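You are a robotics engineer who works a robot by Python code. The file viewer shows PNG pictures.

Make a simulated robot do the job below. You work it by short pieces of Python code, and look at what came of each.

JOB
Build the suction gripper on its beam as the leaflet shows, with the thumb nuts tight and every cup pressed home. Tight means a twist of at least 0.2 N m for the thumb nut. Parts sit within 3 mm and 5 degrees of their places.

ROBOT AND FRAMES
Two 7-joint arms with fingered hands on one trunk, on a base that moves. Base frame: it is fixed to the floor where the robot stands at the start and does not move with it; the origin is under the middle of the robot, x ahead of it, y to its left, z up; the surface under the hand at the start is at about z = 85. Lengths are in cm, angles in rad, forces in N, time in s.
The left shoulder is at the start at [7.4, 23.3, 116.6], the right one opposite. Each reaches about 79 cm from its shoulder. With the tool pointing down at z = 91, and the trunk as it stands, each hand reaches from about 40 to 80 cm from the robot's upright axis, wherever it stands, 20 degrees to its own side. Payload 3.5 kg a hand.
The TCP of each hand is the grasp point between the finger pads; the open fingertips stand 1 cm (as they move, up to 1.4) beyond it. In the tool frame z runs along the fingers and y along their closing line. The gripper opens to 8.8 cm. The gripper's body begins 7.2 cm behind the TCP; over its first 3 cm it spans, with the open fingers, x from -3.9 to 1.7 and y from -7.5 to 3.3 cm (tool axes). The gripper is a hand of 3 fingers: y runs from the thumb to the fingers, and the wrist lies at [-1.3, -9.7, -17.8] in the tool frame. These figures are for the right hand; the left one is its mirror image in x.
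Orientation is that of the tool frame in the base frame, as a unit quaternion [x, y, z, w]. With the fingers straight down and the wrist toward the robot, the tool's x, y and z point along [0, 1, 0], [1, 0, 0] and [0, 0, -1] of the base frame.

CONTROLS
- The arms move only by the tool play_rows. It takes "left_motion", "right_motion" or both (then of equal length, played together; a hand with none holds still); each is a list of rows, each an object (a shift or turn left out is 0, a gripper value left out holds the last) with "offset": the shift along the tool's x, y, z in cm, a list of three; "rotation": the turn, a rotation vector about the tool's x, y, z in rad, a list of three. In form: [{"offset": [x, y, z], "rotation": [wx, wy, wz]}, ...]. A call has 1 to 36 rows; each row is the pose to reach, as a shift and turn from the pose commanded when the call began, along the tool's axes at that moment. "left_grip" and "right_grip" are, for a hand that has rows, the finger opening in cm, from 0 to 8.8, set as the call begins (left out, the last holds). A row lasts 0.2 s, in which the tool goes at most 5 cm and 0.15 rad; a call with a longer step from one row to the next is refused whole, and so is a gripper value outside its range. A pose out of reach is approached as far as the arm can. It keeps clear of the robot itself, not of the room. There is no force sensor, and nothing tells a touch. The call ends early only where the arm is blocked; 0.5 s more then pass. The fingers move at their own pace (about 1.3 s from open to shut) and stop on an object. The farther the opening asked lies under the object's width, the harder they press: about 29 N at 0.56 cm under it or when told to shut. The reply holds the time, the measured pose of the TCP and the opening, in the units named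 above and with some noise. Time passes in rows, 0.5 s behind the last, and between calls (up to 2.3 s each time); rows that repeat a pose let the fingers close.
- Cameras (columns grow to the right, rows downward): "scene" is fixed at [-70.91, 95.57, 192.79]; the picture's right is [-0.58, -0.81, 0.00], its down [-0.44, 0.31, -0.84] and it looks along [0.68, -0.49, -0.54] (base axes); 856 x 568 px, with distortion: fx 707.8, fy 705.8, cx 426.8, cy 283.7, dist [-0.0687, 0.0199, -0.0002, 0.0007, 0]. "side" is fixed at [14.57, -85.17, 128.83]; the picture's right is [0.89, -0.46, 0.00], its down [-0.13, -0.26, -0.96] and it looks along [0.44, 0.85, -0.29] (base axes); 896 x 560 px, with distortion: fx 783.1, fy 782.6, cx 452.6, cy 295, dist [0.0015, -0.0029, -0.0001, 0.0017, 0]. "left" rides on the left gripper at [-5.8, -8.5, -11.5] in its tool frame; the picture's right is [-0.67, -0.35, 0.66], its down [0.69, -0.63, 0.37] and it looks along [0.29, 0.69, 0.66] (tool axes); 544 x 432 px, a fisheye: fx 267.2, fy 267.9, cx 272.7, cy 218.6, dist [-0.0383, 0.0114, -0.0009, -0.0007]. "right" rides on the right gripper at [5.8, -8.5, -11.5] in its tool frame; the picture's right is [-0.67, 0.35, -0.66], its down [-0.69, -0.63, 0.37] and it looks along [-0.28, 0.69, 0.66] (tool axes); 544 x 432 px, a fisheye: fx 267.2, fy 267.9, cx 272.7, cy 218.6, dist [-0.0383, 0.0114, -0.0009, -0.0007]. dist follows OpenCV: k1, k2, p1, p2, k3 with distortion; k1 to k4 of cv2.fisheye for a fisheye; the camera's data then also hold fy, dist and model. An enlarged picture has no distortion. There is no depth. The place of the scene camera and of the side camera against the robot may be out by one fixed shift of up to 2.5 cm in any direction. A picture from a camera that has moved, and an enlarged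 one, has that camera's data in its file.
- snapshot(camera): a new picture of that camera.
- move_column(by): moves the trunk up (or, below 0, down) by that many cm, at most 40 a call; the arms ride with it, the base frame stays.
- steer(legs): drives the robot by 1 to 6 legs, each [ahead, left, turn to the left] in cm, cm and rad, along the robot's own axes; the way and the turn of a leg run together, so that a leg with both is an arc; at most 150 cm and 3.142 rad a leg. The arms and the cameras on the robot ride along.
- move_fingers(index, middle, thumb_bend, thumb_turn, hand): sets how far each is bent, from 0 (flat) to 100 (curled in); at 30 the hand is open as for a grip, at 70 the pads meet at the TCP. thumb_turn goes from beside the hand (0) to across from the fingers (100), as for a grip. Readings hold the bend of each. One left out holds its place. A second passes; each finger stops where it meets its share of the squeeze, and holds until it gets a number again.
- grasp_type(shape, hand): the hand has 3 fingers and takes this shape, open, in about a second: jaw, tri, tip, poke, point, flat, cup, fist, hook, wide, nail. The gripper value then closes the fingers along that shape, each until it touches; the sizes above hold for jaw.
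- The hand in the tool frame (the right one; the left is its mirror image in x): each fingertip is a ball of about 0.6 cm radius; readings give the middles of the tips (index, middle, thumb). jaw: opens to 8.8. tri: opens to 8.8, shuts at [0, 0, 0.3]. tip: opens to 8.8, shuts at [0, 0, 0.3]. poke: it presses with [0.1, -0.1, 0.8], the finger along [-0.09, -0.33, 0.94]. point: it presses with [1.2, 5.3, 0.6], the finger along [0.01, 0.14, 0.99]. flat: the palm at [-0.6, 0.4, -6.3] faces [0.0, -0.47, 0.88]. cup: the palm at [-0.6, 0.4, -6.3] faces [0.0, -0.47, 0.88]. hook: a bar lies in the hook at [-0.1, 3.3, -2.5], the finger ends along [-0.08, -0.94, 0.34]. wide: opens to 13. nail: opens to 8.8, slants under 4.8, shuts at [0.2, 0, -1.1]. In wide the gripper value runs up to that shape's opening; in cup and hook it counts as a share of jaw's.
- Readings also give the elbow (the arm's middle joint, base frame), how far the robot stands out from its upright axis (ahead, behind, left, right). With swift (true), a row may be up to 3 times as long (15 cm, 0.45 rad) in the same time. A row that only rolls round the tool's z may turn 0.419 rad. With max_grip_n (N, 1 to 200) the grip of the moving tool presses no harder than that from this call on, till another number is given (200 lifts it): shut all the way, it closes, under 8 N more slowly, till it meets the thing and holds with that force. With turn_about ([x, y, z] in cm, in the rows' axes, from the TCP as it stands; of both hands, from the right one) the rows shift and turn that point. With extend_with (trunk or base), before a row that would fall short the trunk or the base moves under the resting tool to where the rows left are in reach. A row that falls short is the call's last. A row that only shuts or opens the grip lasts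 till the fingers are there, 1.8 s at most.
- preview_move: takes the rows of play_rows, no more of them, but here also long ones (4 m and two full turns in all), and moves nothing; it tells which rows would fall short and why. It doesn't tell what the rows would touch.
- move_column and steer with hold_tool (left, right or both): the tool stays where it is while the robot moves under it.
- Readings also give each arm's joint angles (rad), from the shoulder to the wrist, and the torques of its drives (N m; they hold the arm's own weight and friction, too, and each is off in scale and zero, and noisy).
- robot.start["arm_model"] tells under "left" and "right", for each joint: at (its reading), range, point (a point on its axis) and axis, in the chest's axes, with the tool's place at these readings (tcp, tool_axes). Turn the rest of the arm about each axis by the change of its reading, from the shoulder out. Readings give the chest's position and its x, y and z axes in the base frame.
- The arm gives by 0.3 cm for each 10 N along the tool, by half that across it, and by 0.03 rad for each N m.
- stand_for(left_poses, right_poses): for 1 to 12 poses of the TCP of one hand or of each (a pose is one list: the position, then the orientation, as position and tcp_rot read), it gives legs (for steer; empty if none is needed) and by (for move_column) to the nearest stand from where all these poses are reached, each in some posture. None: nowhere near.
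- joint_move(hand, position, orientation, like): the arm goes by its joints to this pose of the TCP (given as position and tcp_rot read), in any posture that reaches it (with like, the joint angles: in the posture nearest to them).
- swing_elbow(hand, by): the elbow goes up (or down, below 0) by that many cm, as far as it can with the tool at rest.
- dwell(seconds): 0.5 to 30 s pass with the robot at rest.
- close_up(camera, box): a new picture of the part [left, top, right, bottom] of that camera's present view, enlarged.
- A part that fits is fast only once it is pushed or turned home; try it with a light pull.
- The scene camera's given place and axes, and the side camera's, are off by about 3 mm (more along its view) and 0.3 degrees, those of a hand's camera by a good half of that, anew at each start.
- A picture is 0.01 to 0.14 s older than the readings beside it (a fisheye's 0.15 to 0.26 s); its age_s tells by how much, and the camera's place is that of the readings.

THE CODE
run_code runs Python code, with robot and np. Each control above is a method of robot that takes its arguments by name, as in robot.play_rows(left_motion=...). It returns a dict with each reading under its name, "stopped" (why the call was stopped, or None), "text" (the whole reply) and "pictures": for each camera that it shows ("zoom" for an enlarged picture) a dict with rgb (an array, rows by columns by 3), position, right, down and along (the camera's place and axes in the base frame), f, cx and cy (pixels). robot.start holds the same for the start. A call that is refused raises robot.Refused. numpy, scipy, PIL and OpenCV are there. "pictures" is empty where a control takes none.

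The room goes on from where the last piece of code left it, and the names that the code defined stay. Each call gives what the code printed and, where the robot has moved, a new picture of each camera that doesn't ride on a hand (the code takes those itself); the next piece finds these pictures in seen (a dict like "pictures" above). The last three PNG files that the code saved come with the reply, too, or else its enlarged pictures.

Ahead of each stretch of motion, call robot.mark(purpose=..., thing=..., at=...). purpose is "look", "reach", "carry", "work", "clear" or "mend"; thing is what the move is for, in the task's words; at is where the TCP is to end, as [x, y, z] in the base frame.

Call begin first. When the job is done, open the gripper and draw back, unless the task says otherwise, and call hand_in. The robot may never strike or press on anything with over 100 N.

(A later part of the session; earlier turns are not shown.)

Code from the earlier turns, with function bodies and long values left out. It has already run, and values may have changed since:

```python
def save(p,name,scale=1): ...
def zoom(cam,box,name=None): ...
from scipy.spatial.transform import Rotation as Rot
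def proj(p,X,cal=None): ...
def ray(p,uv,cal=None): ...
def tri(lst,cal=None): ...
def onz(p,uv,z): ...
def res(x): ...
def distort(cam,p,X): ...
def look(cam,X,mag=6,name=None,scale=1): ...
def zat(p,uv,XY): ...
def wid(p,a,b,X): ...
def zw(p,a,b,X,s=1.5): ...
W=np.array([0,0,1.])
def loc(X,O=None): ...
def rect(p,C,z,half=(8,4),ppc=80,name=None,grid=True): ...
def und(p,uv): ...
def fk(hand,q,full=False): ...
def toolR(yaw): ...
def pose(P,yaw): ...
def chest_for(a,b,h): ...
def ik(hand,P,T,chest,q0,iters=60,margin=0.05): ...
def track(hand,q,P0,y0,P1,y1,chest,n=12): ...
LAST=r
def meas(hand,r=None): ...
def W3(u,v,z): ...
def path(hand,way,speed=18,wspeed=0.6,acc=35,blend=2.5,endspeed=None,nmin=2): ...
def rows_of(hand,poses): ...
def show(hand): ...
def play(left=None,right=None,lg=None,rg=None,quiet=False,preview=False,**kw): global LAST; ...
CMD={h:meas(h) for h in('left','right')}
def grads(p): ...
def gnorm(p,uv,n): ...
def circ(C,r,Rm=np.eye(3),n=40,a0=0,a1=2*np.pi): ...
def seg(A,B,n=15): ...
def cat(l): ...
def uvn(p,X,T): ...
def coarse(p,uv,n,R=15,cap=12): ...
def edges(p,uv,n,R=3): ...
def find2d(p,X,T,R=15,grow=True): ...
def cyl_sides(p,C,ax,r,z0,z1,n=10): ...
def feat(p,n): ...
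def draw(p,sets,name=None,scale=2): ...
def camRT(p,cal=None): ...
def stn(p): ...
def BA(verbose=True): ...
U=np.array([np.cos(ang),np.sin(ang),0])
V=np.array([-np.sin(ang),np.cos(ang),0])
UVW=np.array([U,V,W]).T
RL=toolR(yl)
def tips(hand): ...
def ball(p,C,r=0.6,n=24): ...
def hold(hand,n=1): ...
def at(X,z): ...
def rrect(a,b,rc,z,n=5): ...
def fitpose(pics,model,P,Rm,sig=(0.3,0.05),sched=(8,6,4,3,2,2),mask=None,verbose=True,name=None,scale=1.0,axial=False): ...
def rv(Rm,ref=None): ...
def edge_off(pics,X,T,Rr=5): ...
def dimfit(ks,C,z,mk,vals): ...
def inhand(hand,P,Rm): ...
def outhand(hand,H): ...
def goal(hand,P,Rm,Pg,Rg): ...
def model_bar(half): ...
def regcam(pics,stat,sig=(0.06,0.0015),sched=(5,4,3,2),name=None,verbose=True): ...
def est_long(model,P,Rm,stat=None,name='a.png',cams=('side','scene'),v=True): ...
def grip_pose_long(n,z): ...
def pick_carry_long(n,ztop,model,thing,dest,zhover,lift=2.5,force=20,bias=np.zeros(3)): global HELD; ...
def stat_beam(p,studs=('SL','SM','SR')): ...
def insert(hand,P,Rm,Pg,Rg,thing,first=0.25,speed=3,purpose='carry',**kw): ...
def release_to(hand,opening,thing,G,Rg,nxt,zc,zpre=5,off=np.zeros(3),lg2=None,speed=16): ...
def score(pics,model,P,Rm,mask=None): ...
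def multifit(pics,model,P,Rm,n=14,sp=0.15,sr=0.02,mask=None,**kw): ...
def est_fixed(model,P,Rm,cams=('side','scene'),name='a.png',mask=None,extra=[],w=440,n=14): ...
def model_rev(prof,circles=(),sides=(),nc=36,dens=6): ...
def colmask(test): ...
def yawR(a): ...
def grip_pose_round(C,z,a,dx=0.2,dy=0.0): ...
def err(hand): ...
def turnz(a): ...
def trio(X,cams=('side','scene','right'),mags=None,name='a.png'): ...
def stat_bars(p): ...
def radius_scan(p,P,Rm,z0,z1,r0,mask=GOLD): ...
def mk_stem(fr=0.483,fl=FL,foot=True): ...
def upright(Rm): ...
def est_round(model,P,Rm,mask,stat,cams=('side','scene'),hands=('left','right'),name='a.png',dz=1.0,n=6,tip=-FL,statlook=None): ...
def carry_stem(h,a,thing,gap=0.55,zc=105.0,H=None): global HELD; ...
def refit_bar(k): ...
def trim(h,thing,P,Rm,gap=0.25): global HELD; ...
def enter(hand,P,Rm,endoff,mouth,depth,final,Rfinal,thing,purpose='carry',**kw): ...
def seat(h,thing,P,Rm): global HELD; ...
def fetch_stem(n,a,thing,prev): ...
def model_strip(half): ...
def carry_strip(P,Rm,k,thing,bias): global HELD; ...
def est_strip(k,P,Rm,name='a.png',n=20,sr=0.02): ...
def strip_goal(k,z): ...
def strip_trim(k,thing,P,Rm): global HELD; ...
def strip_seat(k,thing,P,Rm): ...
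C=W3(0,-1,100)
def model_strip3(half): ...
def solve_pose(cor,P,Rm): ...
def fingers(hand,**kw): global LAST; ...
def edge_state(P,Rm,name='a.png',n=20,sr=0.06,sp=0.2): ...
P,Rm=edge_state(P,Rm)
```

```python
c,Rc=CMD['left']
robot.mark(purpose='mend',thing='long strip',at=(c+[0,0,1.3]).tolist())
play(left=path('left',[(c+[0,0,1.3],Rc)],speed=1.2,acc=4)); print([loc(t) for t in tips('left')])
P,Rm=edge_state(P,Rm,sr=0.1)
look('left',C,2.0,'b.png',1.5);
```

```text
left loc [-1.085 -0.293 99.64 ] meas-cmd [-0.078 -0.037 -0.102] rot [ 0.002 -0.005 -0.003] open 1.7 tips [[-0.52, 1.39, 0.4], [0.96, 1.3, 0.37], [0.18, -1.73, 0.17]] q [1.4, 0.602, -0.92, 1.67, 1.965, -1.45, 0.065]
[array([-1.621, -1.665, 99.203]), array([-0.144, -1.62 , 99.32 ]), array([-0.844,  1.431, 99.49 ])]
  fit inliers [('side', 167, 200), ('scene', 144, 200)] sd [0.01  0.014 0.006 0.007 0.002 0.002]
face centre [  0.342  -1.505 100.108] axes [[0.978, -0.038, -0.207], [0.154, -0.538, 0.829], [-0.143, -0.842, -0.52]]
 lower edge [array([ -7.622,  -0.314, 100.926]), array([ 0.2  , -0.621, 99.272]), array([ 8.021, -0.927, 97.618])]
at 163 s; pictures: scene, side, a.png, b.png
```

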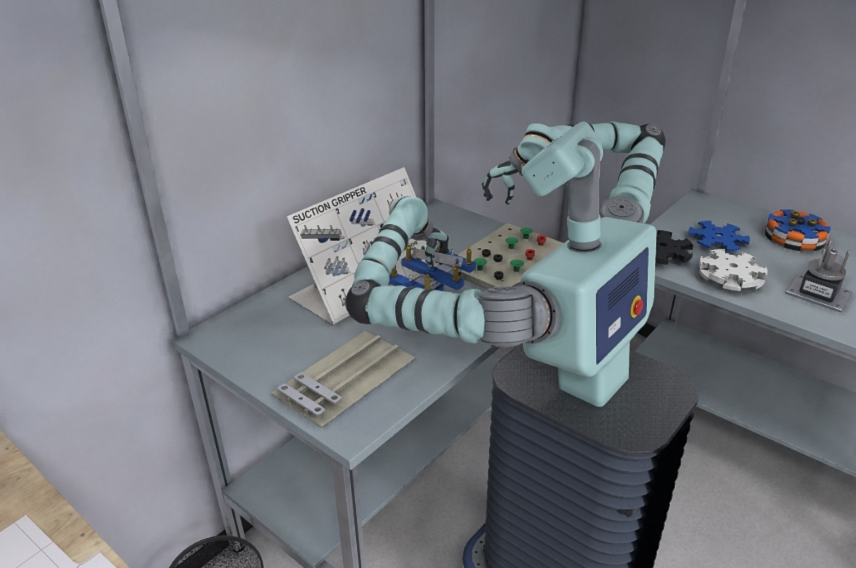

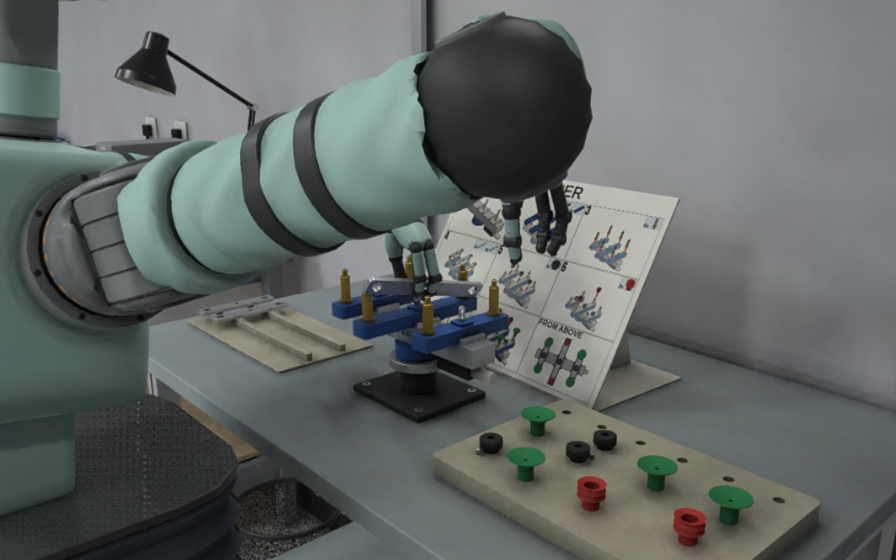

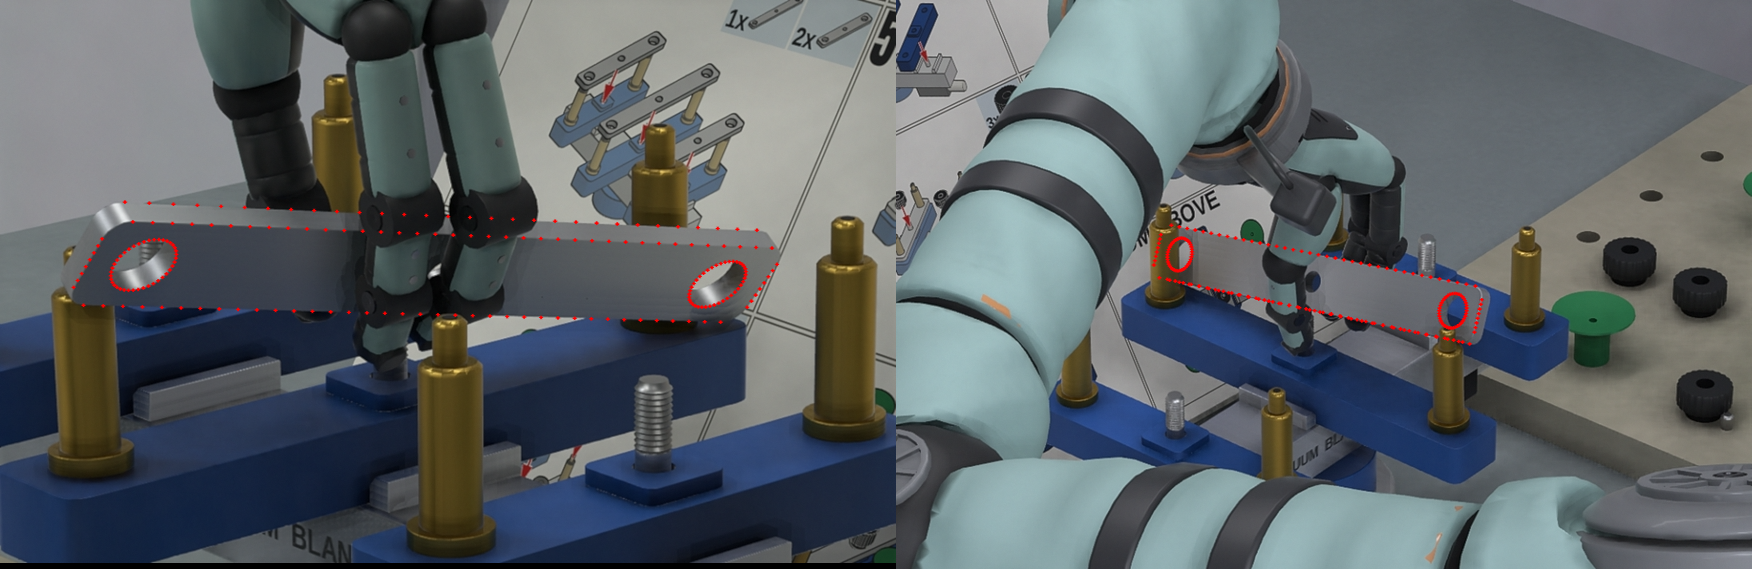

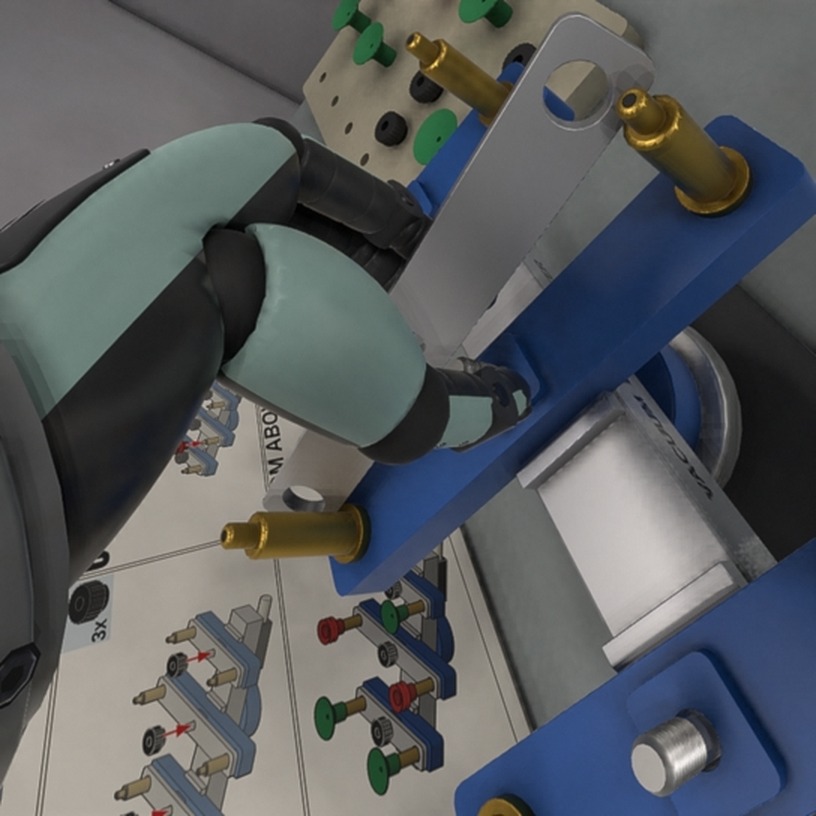

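```python
c,Rc=CMD['left']; T_=c+[0,0,1.4]-0.45*V
robot.mark(purpose='mend',thing='long strip',at=T_.tolist())
play(left=path('left',[(T_,Rc)],speed=1.2,acc=4)); print([loc(t) for t in tips('left')])
P,Rm=edge_state(P,Rm,sr=0.12)
look('left',C,2.0,'b.png',1.5);
```

```text
left loc [ -1.264  -0.815 101.   ] meas-cmd [-0.257 -0.108 -0.142] rot [ 0.002 -0.005 -0.003] open 1.69 tips [[-0.52, 1.39, 0.4], [0.97, 1.29, 0.31], [0.18, -1.73, 0.17]] q [1.436, 0.597, -0.918, 1.66, 1.99, -1.464, 0.084]
[array([ -1.801,  -2.187, 100.563]), array([ -0.316,  -2.132, 100.741]), array([ -1.023,   0.91 , 100.85 ])]
  fit inliers [('side', 174, 200), ('scene', 125, 200)] sd [0.01  0.014 0.006 0.009 0.002 0.002]
face centre [  0.421  -1.363 100.272] axes [[0.978, -0.028, -0.206], [0.188, -0.305, 0.934], [-0.089, -0.952, -0.293]]
 lower edge [array([ -7.602,  -0.497, 100.894]), array([ 0.224, -0.724, 99.246]), array([ 8.049, -0.95 , 97.599])]
at 165 s; pictures: scene, side, a.png, b.png
```

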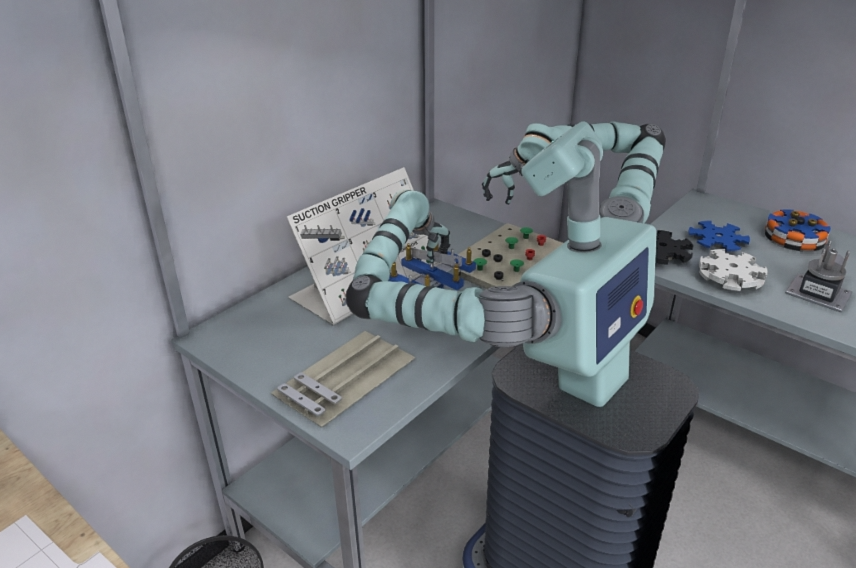

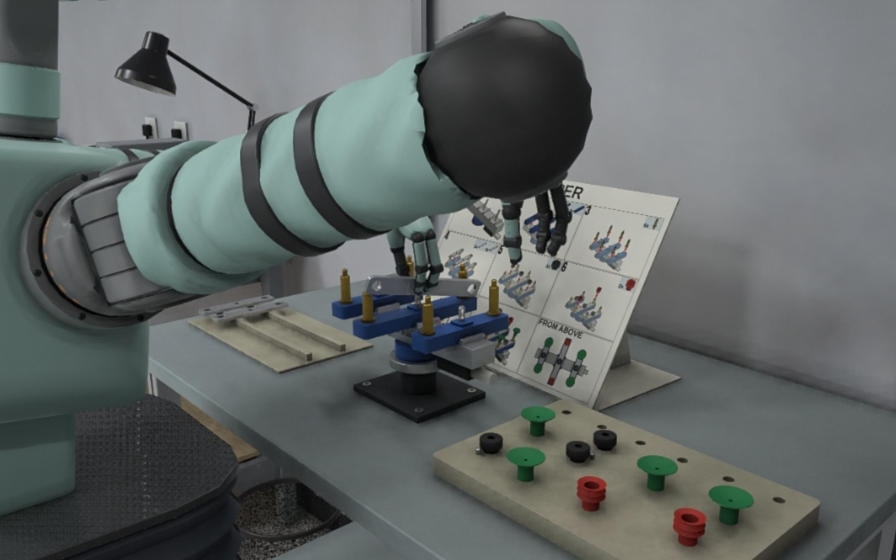

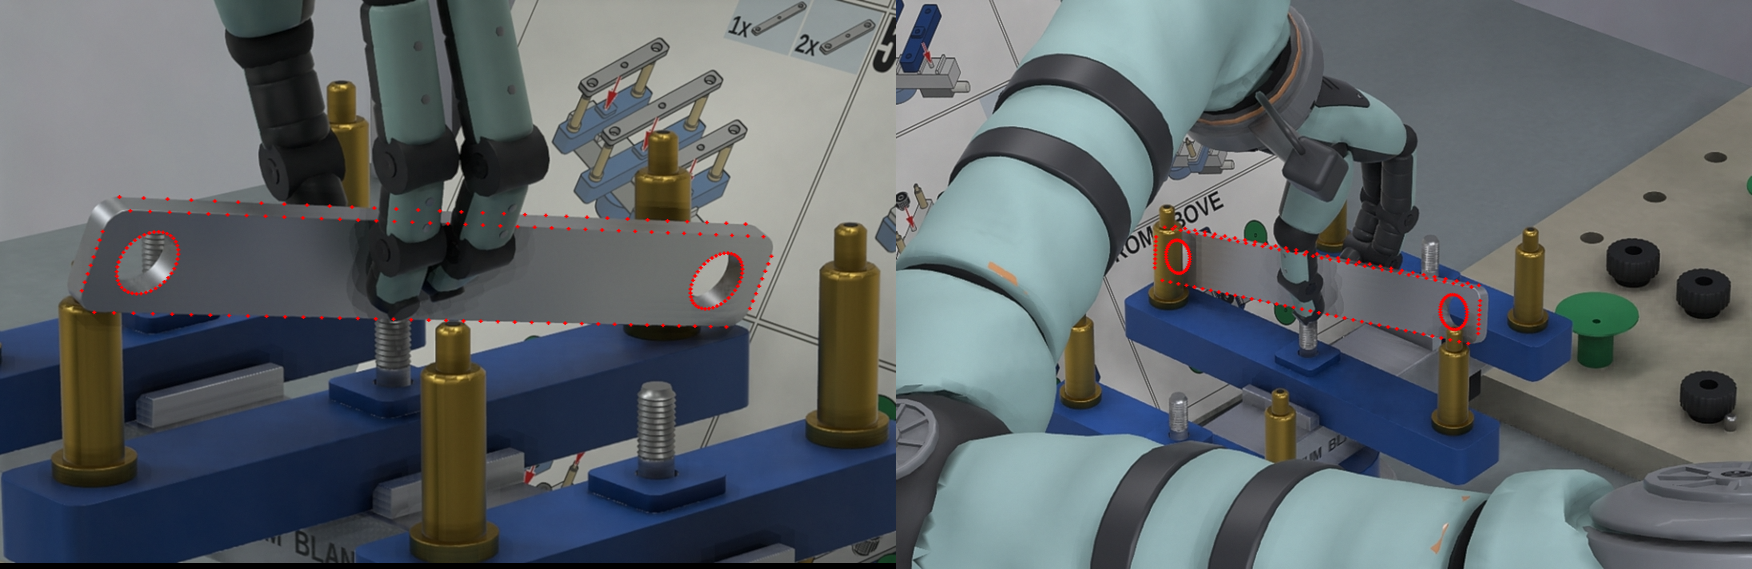

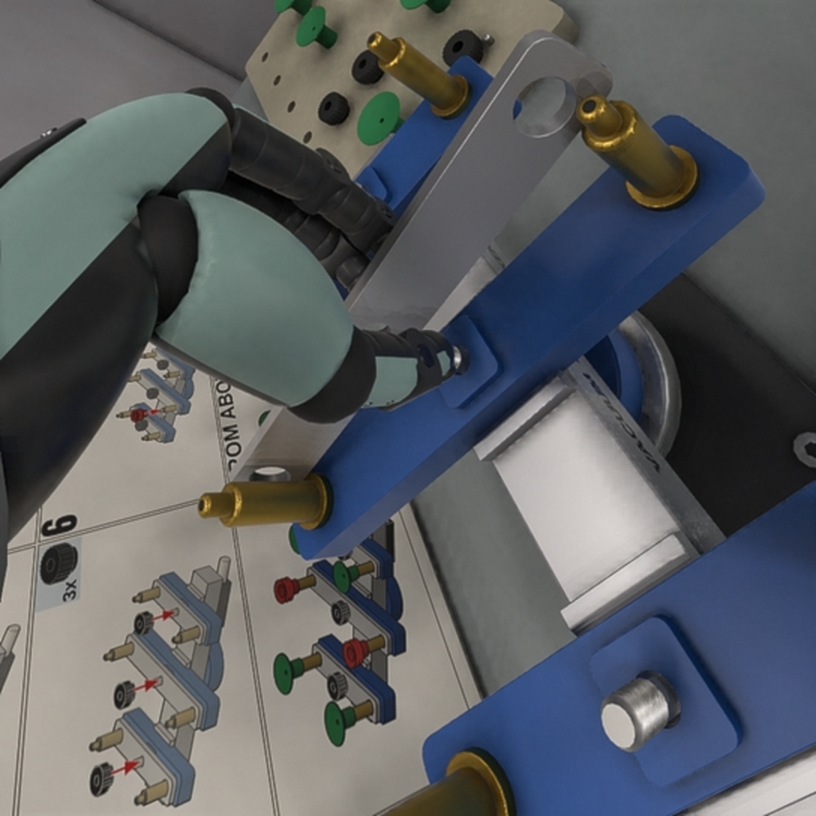

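```python
play(left=hold('left',2),lg=0,max_grip_n=15); print([loc(t) for t in tips('left')])
P,Rm=edge_state(P,Rm,sr=0.12)
look('left',C,2.0,'b.png',1.5);
```

```text
left loc [ -1.213  -0.818 100.94 ] meas-cmd [-0.206 -0.111 -0.202] rot [ 0.002 -0.005 -0.003] open 0.12 tips [[-0.45, 0.57, 0.44], [0.91, 0.58, 0.39], [0.03, -1.1, 0.37]] q [1.436, 0.597, -0.918, 1.66, 1.991, -1.464, 0.084]
[array([ -1.653,  -1.372, 100.471]), array([ -0.299,  -1.423, 100.601]), array([ -1.129,   0.282, 100.578])]
  fit inliers [('side', 153, 200), ('scene', 131, 200)] sd [0.009 0.014 0.007 0.013 0.003 0.003]
face centre [  0.514  -0.873 100.545] axes [[0.978, -0.04, -0.207], [0.208, 0.019, 0.978], [-0.035, -0.999, 0.027]]
 lower edge [array([ -7.543,  -0.284, 101.03 ]), array([ 0.277, -0.606, 99.373]), array([ 8.097, -0.929, 97.717])]
at 166 s; pictures: scene, side, a.png, b.png
```

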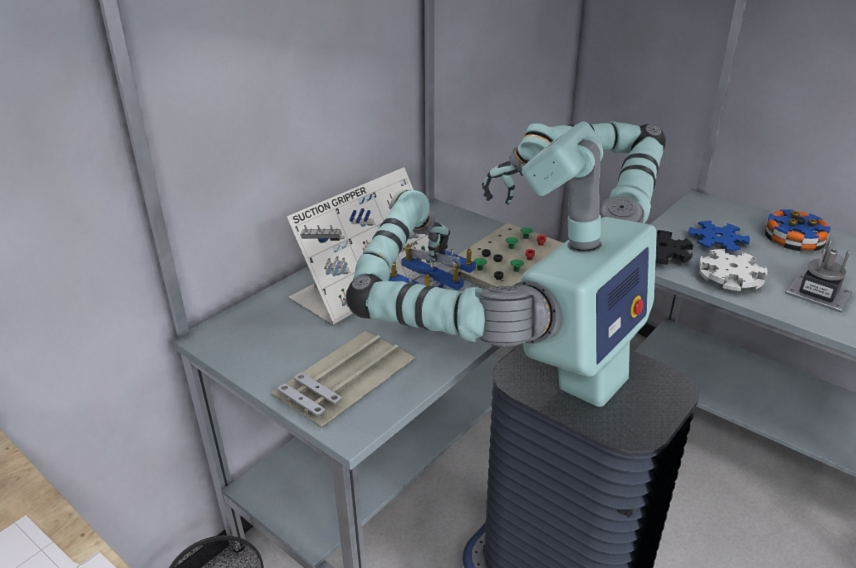

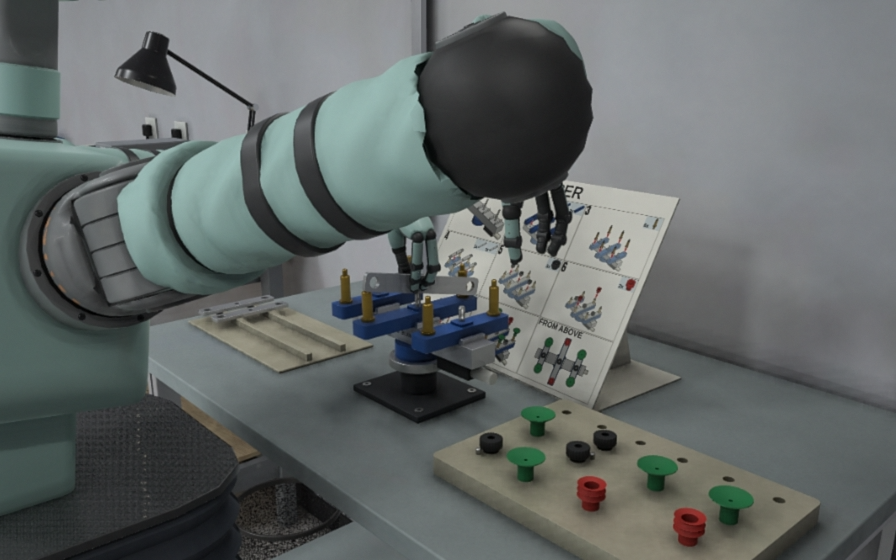

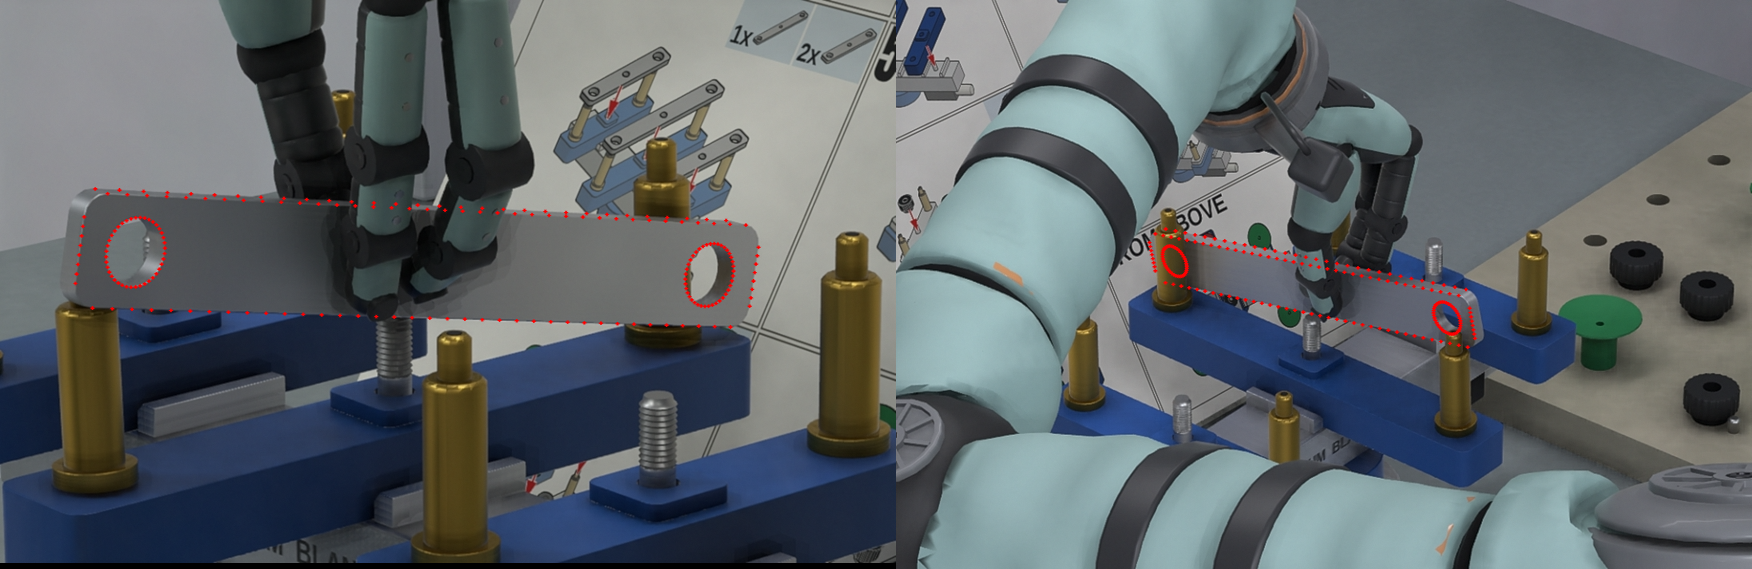

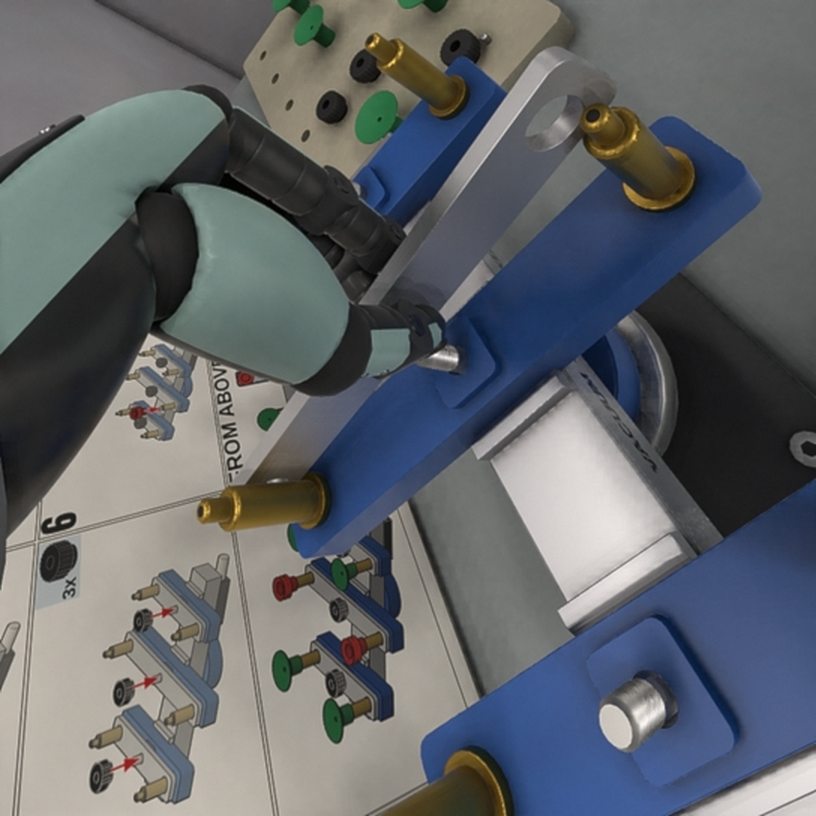

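```python
HELD=inhand('left',P,Rm)
c,Rc=CMD['left']; T_=c+[0,0,0.7]-0.45*V
robot.mark(purpose='mend',thing='long strip',at=T_.tolist())
play(left=path('left',[(T_,Rc)],speed=1.2,acc=4)); print([loc(t) for t in tips('left')])
P,Rm=edge_state(*outhand('left',HELD),sr=0.05,sp=0.12)
HELD=inhand('left',P,Rm); print(HELD)
```

```text
left loc [ -1.21   -1.118 101.76 ] meas-cmd [-0.203  0.038 -0.082] rot [ 0.002 -0.005 -0.003] open 0.09 tips [[-0.26, 0.38, 0.27], [0.99, 0.39, 0.27], [0.05, -0.92, 0.18]] q [1.457, 0.59, -0.916, 1.646, 2.004, -1.471, 0.091]
[array([ -1.465,  -1.49 , 101.473]), array([ -0.218,  -1.537, 101.547]), array([ -1.122,  -0.2  , 101.588])]
  fit inliers [('side', 176, 200), ('scene', 147, 200)] sd [0.009 0.013 0.006 0.013 0.003 0.003]
face centre [  0.744  -1.167 101.215] axes [[0.97, -0.029, -0.24], [0.238, -0.057, 0.97], [-0.042, -0.998, -0.048]]
 lower edge [array([ -7.29 ,  -0.578, 101.992]), array([  0.474,  -0.81 , 100.075]), array([ 8.237, -1.042, 98.158])]
(array([ 1.919, -0.007,  0.66 ]), array([[ 0.955,  0.296, -0.015],
       [ 0.001,  0.045,  0.999],
       [ 0.296, -0.954,  0.042]]))
at 167 s; pictures: scene, side, a.png
```

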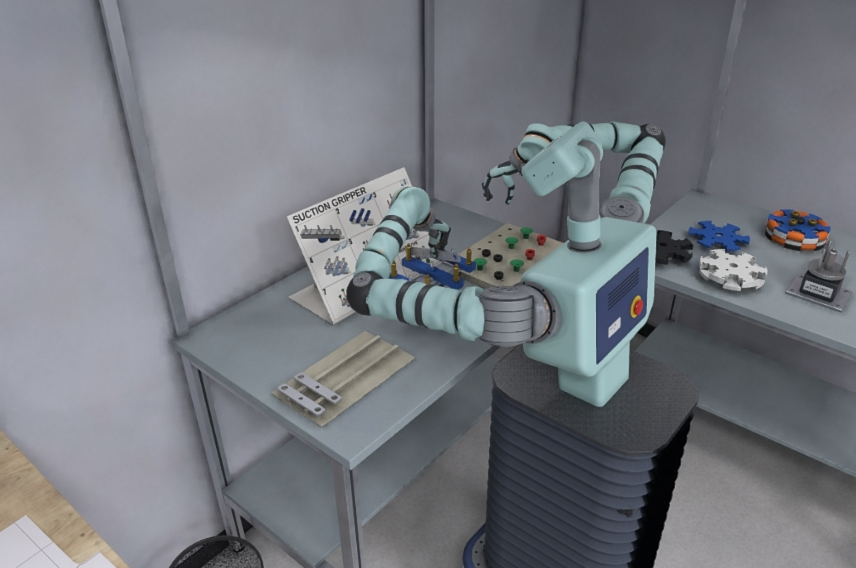

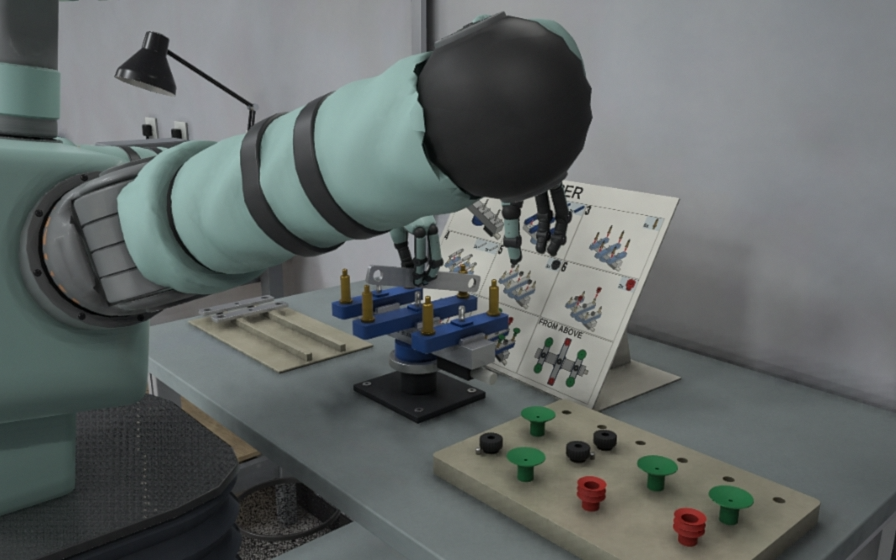

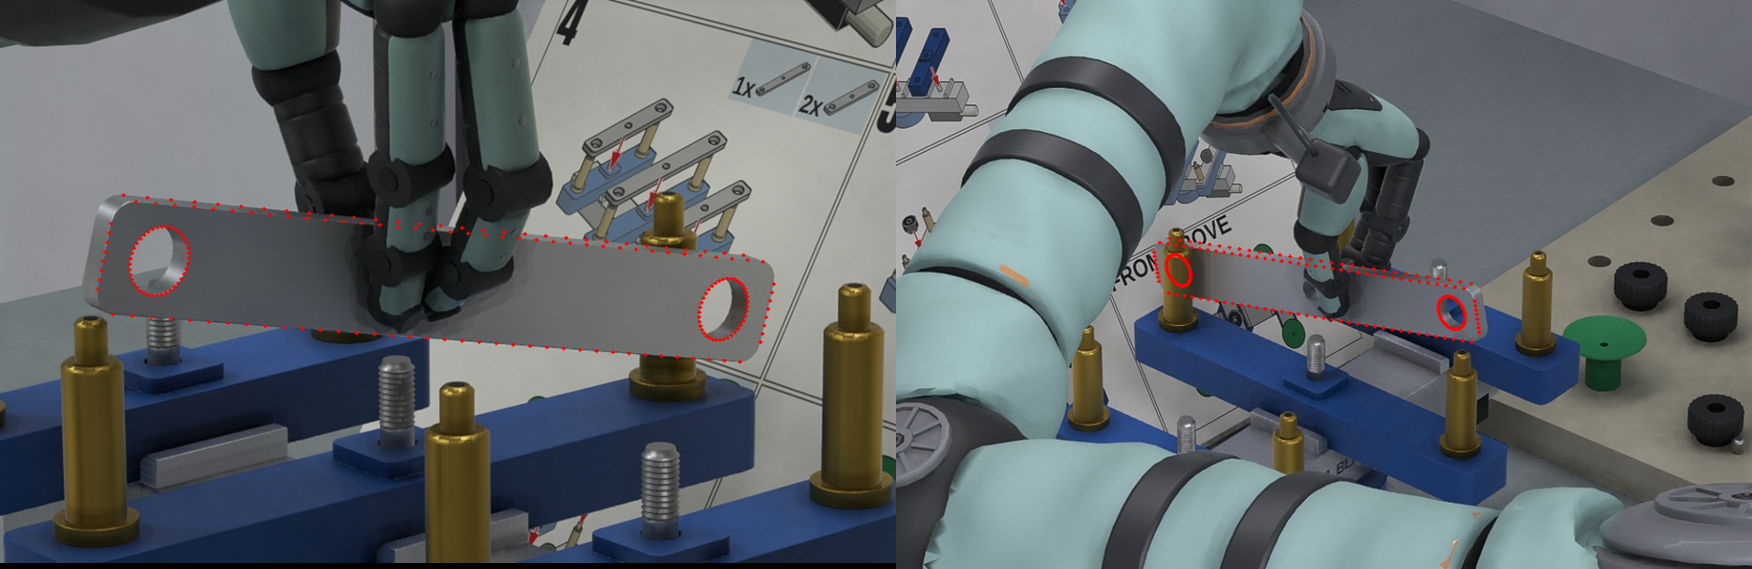

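```python
th=np.radians(32); yp=-np.sin(th)*V+np.cos(th)*W; RT=np.array([U,yp,np.cross(U,yp)]).T
def lay_goal(gap): return W3(-1.0,31,86.56+gap)+1.19*yp,RT
Pg,Rg=goal('left',P,Rm,*lay_goal(1.3)); c,Rc=CMD['left']
Rmid=Rot.from_rotvec(-0.2*V).as_matrix()@Rc
pp=path('left',[(at(c,108.5)-0.4*V,Rmid,3),(at(Pg,108.5)-5*V,None,8),(Pg+[0,0,5],Rg,3),(Pg,Rg)],speed=12,wspeed=0.4,acc=15,endspeed=12)
play(left=pp,preview=True)
robot.mark(purpose='mend',thing='long strip',at=Pg.tolist())
play(left=pp); print([loc(t) for t in tips('left')])
P,Rm=outhand('left',HELD)
pics=[look('side',P,6),look('left',P,2.0)]; m=model_strip3(8)
P,Rm=multifit(pics,m,P,Rm,n=25,sp=0.15,sr=0.04,sig=(0.5,0.3)); P,Rm=fitpose(pics,m,P,Rm,sched=(3,2,2),name='a.png',sig=(0.3,0.3))
print(loc(P),(UVW.T@Rm).T.round(3).tolist(),[loc(P+Rm@[s,-1.19,0]) for s in(-4,0,2)])
```

```text
26 rows: every row is in reach
left fingertips at the last pose, as now bent (base frame): [[46.0, 33.6, 88.4], [47.1, 33.8, 88.7], [46.0, 34.7, 89.2]]
left loc [-3.007 30.305 89.09 ] meas-cmd [-0.157  0.064  0.075] rot [-0.006 -0.001  0.005] open 0.08 tips [[-0.66, 0.34, 0.29], [1.05, 0.37, 0.23], [-0.01, -1.04, 0.19]] q [0.934, 1.243, -0.859, 2.091, 1.712, -1.55, -0.248]
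[array([-3.552, 30.23 , 88.513]), array([-1.933, 29.948, 88.989]), array([-2.97 , 31.305, 89.431])]
  fit inliers [('side', 133, 200), ('left', 141, 200)] sd [0.013 0.012 0.008 0.007 0.002 0.001]
[-1.23  30.369 88.792] [[0.998, 0.046, -0.031], [0.05, -0.527, 0.848], [0.023, -0.849, -0.528]] [array([-5.284, 30.812, 87.906]), array([-1.29 , 30.996, 87.783]), array([ 0.707, 31.088, 87.721])]
at 174 s; pictures: scene, side, a.png
```

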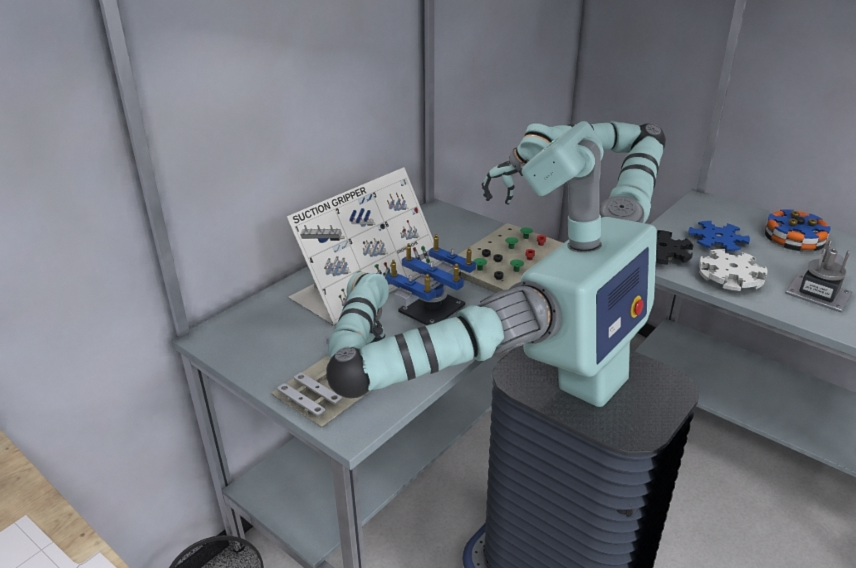

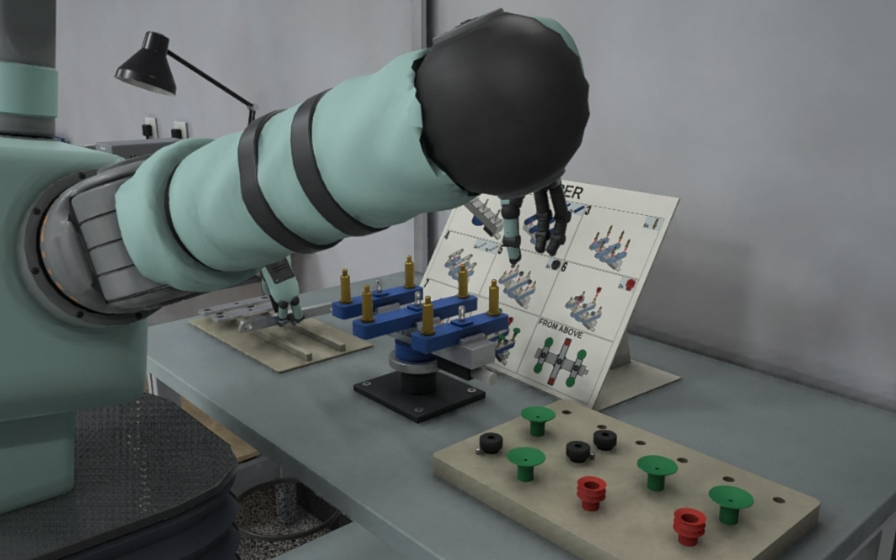

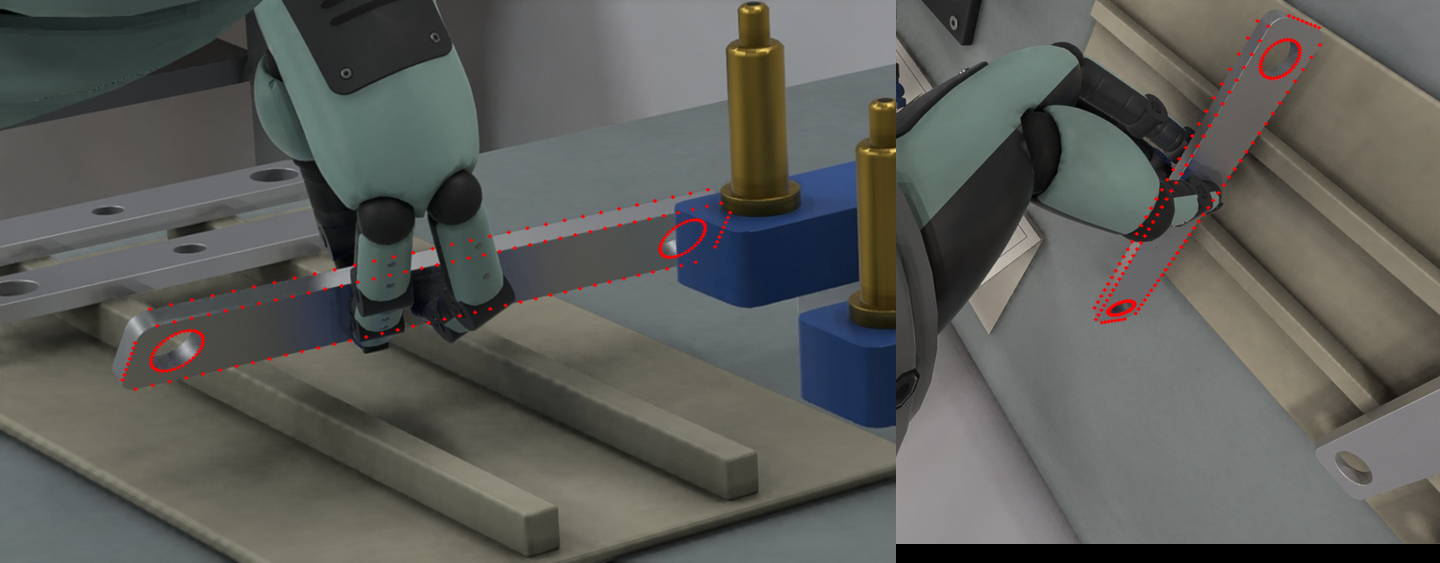

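```python
Pg,Rg=goal('left',P,Rm,lay_goal(0.03)[0]+0.1*U,RT)
robot.mark(purpose='mend',thing='long strip',at=Pg.tolist())
play(left=path('left',[(Pg,Rg)],speed=2,wspeed=0.2,acc=6)); print([loc(t) for t in tips('left')])
c,Rc=CMD['left']; T_=c-1.8*V+0.7*W
robot.mark(purpose='mend',thing='long strip',at=T_.tolist())
play(left=hold('left')+path('left',[(T_,Rc)],speed=2.5,acc=6),lg=3.6); print([loc(t) for t in tips('left')])
P=W3(-0.9,29.8,87.15)
P,Rm=est_fixed(model_strip(8),P,UVW,cams=('side',),extra=[look('left',P,2.0)],n=30)
```

```text
left loc [-2.523 30.26  87.73 ] meas-cmd [ 0.008 -0.055 -0.041] rot [ 0.003 -0.001  0.002] open 0.08 tips [[-0.22, 0.36, 0.3], [1.06, 0.35, 0.23], [0.0, -1.01, 0.17]] q [0.897, 1.229, -0.857, 2.087, 1.642, -1.515, -0.311]
[array([-2.636, 30.125, 87.243]), array([-1.455, 29.867, 87.67 ]), array([-2.445, 31.216, 88.089])]
left loc [-2.709 28.343 88.43 ] meas-cmd [-0.178 -0.172 -0.041] rot [ 0.003 -0.001  0.002] open 3.57 tips [[-0.51, 2.41, 0.31], [0.9, 2.43, 0.28], [-0.06, -2.53, 0.29]] q [0.944, 1.187, -0.881, 2.096, 1.648, -1.557, -0.241]
[array([-3.131, 26.484, 86.84 ]), array([-1.815, 26.194, 87.257]), array([-2.617, 30.687, 89.424])]
  fit inliers [('side', 91, 230), ('left', 195, 230)] sd [0.012 0.01  0.011 0.011 0.003 0.001]
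 fixed [-0.686 30.127 87.13 ] [-0.017  0.002  0.039]
at 178 s; pictures: scene, side, a.png
```

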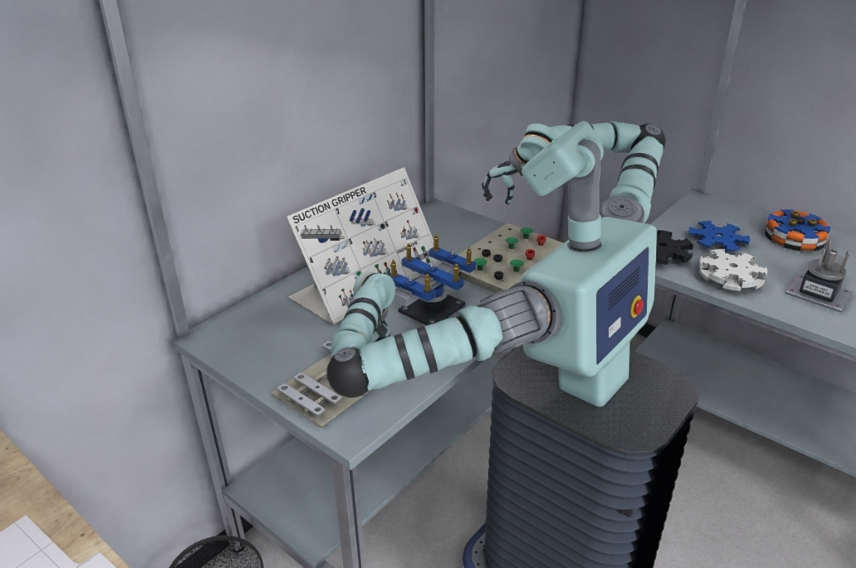

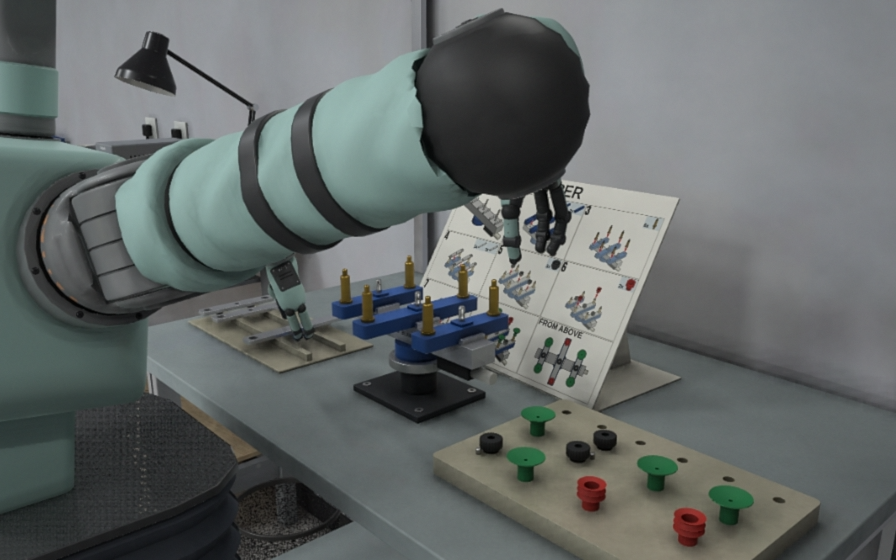

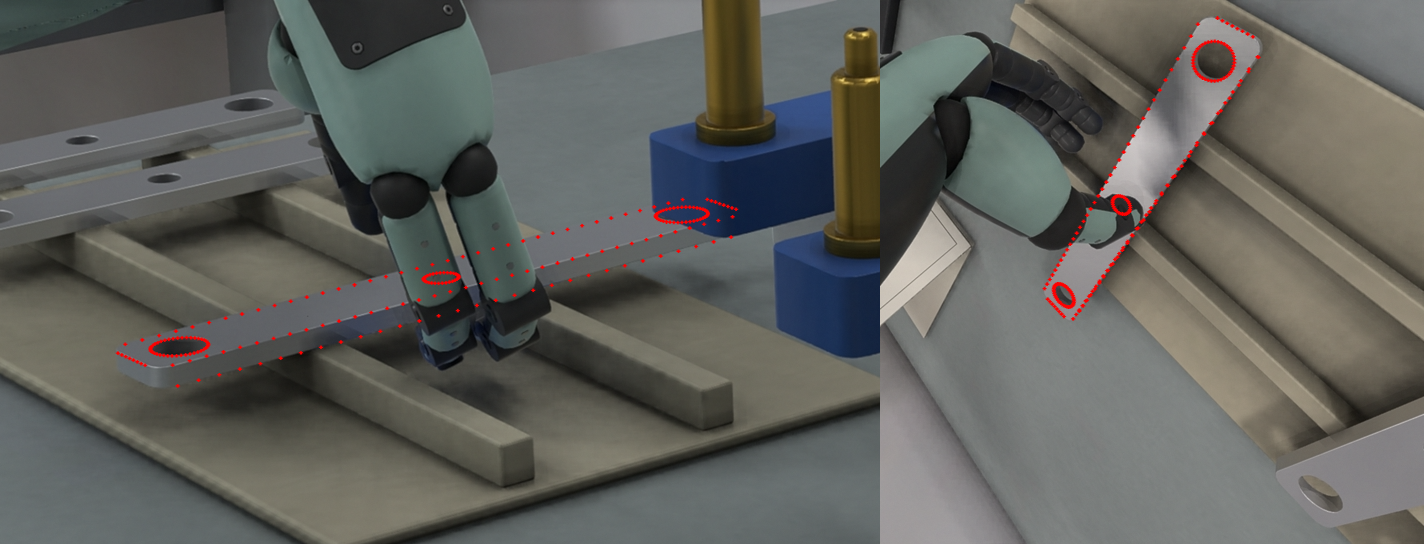

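```python
PK=W3(-0.69,30.13,87.15); RK=turnz(0.039)@UVW
Rg=turnz(0.039)@RL; G=at(PK,87.2)-0.42*RK[:,0]-0.12*V
pp=path('left',[(G+[0,0,2.0]-0.2*V,Rg,0.8),(G,Rg)],speed=5,wspeed=0.5,acc=10,endspeed=5)
robot.mark(purpose='mend',thing='long strip',at=G.tolist())
play(left=pp); print([loc(t) for t in tips('left')])
play(left=hold('left',2),lg=1.85,max_grip_n=12); print([loc(t) for t in tips('left')])
P,Rm=est_fixed(model_strip(8),PK,RK,cams=('side',),extra=[look('left',PK,2.0)],n=10)
```

```text
left loc [-1.11  29.969 87.05 ] meas-cmd [-0.001 -0.025 -0.15 ] rot [-0.    -0.004 -0.   ] open 3.57 tips [[-0.51, 2.41, 0.31], [0.9, 2.43, 0.28], [-0.06, -2.53, 0.29]] q [0.796, 1.183, -0.707, 1.676, 2.264, -1.403, -0.684]
[array([-1.526, 27.541, 86.739]), array([-0.116, 27.575, 86.775]), array([-1.267, 32.494, 86.758])]
left loc [-1.098 29.976 87.02 ] meas-cmd [ 0.012 -0.018 -0.18 ] rot [-0.    -0.004 -0.   ] open 2.27 tips [[-0.42, 1.65, 0.32], [0.89, 1.74, 0.34], [0.04, -1.47, 0.17]] q [0.796, 1.183, -0.707, 1.676, 2.264, -1.401, -0.684]
[array([-1.453, 28.311, 86.699]), array([-0.14 , 28.271, 86.685]), array([-1.114, 31.446, 86.849])]
  fit inliers [('side', 106, 230), ('left', 156, 230)] sd [0.015 0.01  0.007 0.007 0.002 0.002]
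 fixed [-0.63 29.9  87.18] [0.022 0.005 0.061]
at 182 s; pictures: scene, side, a.png
```

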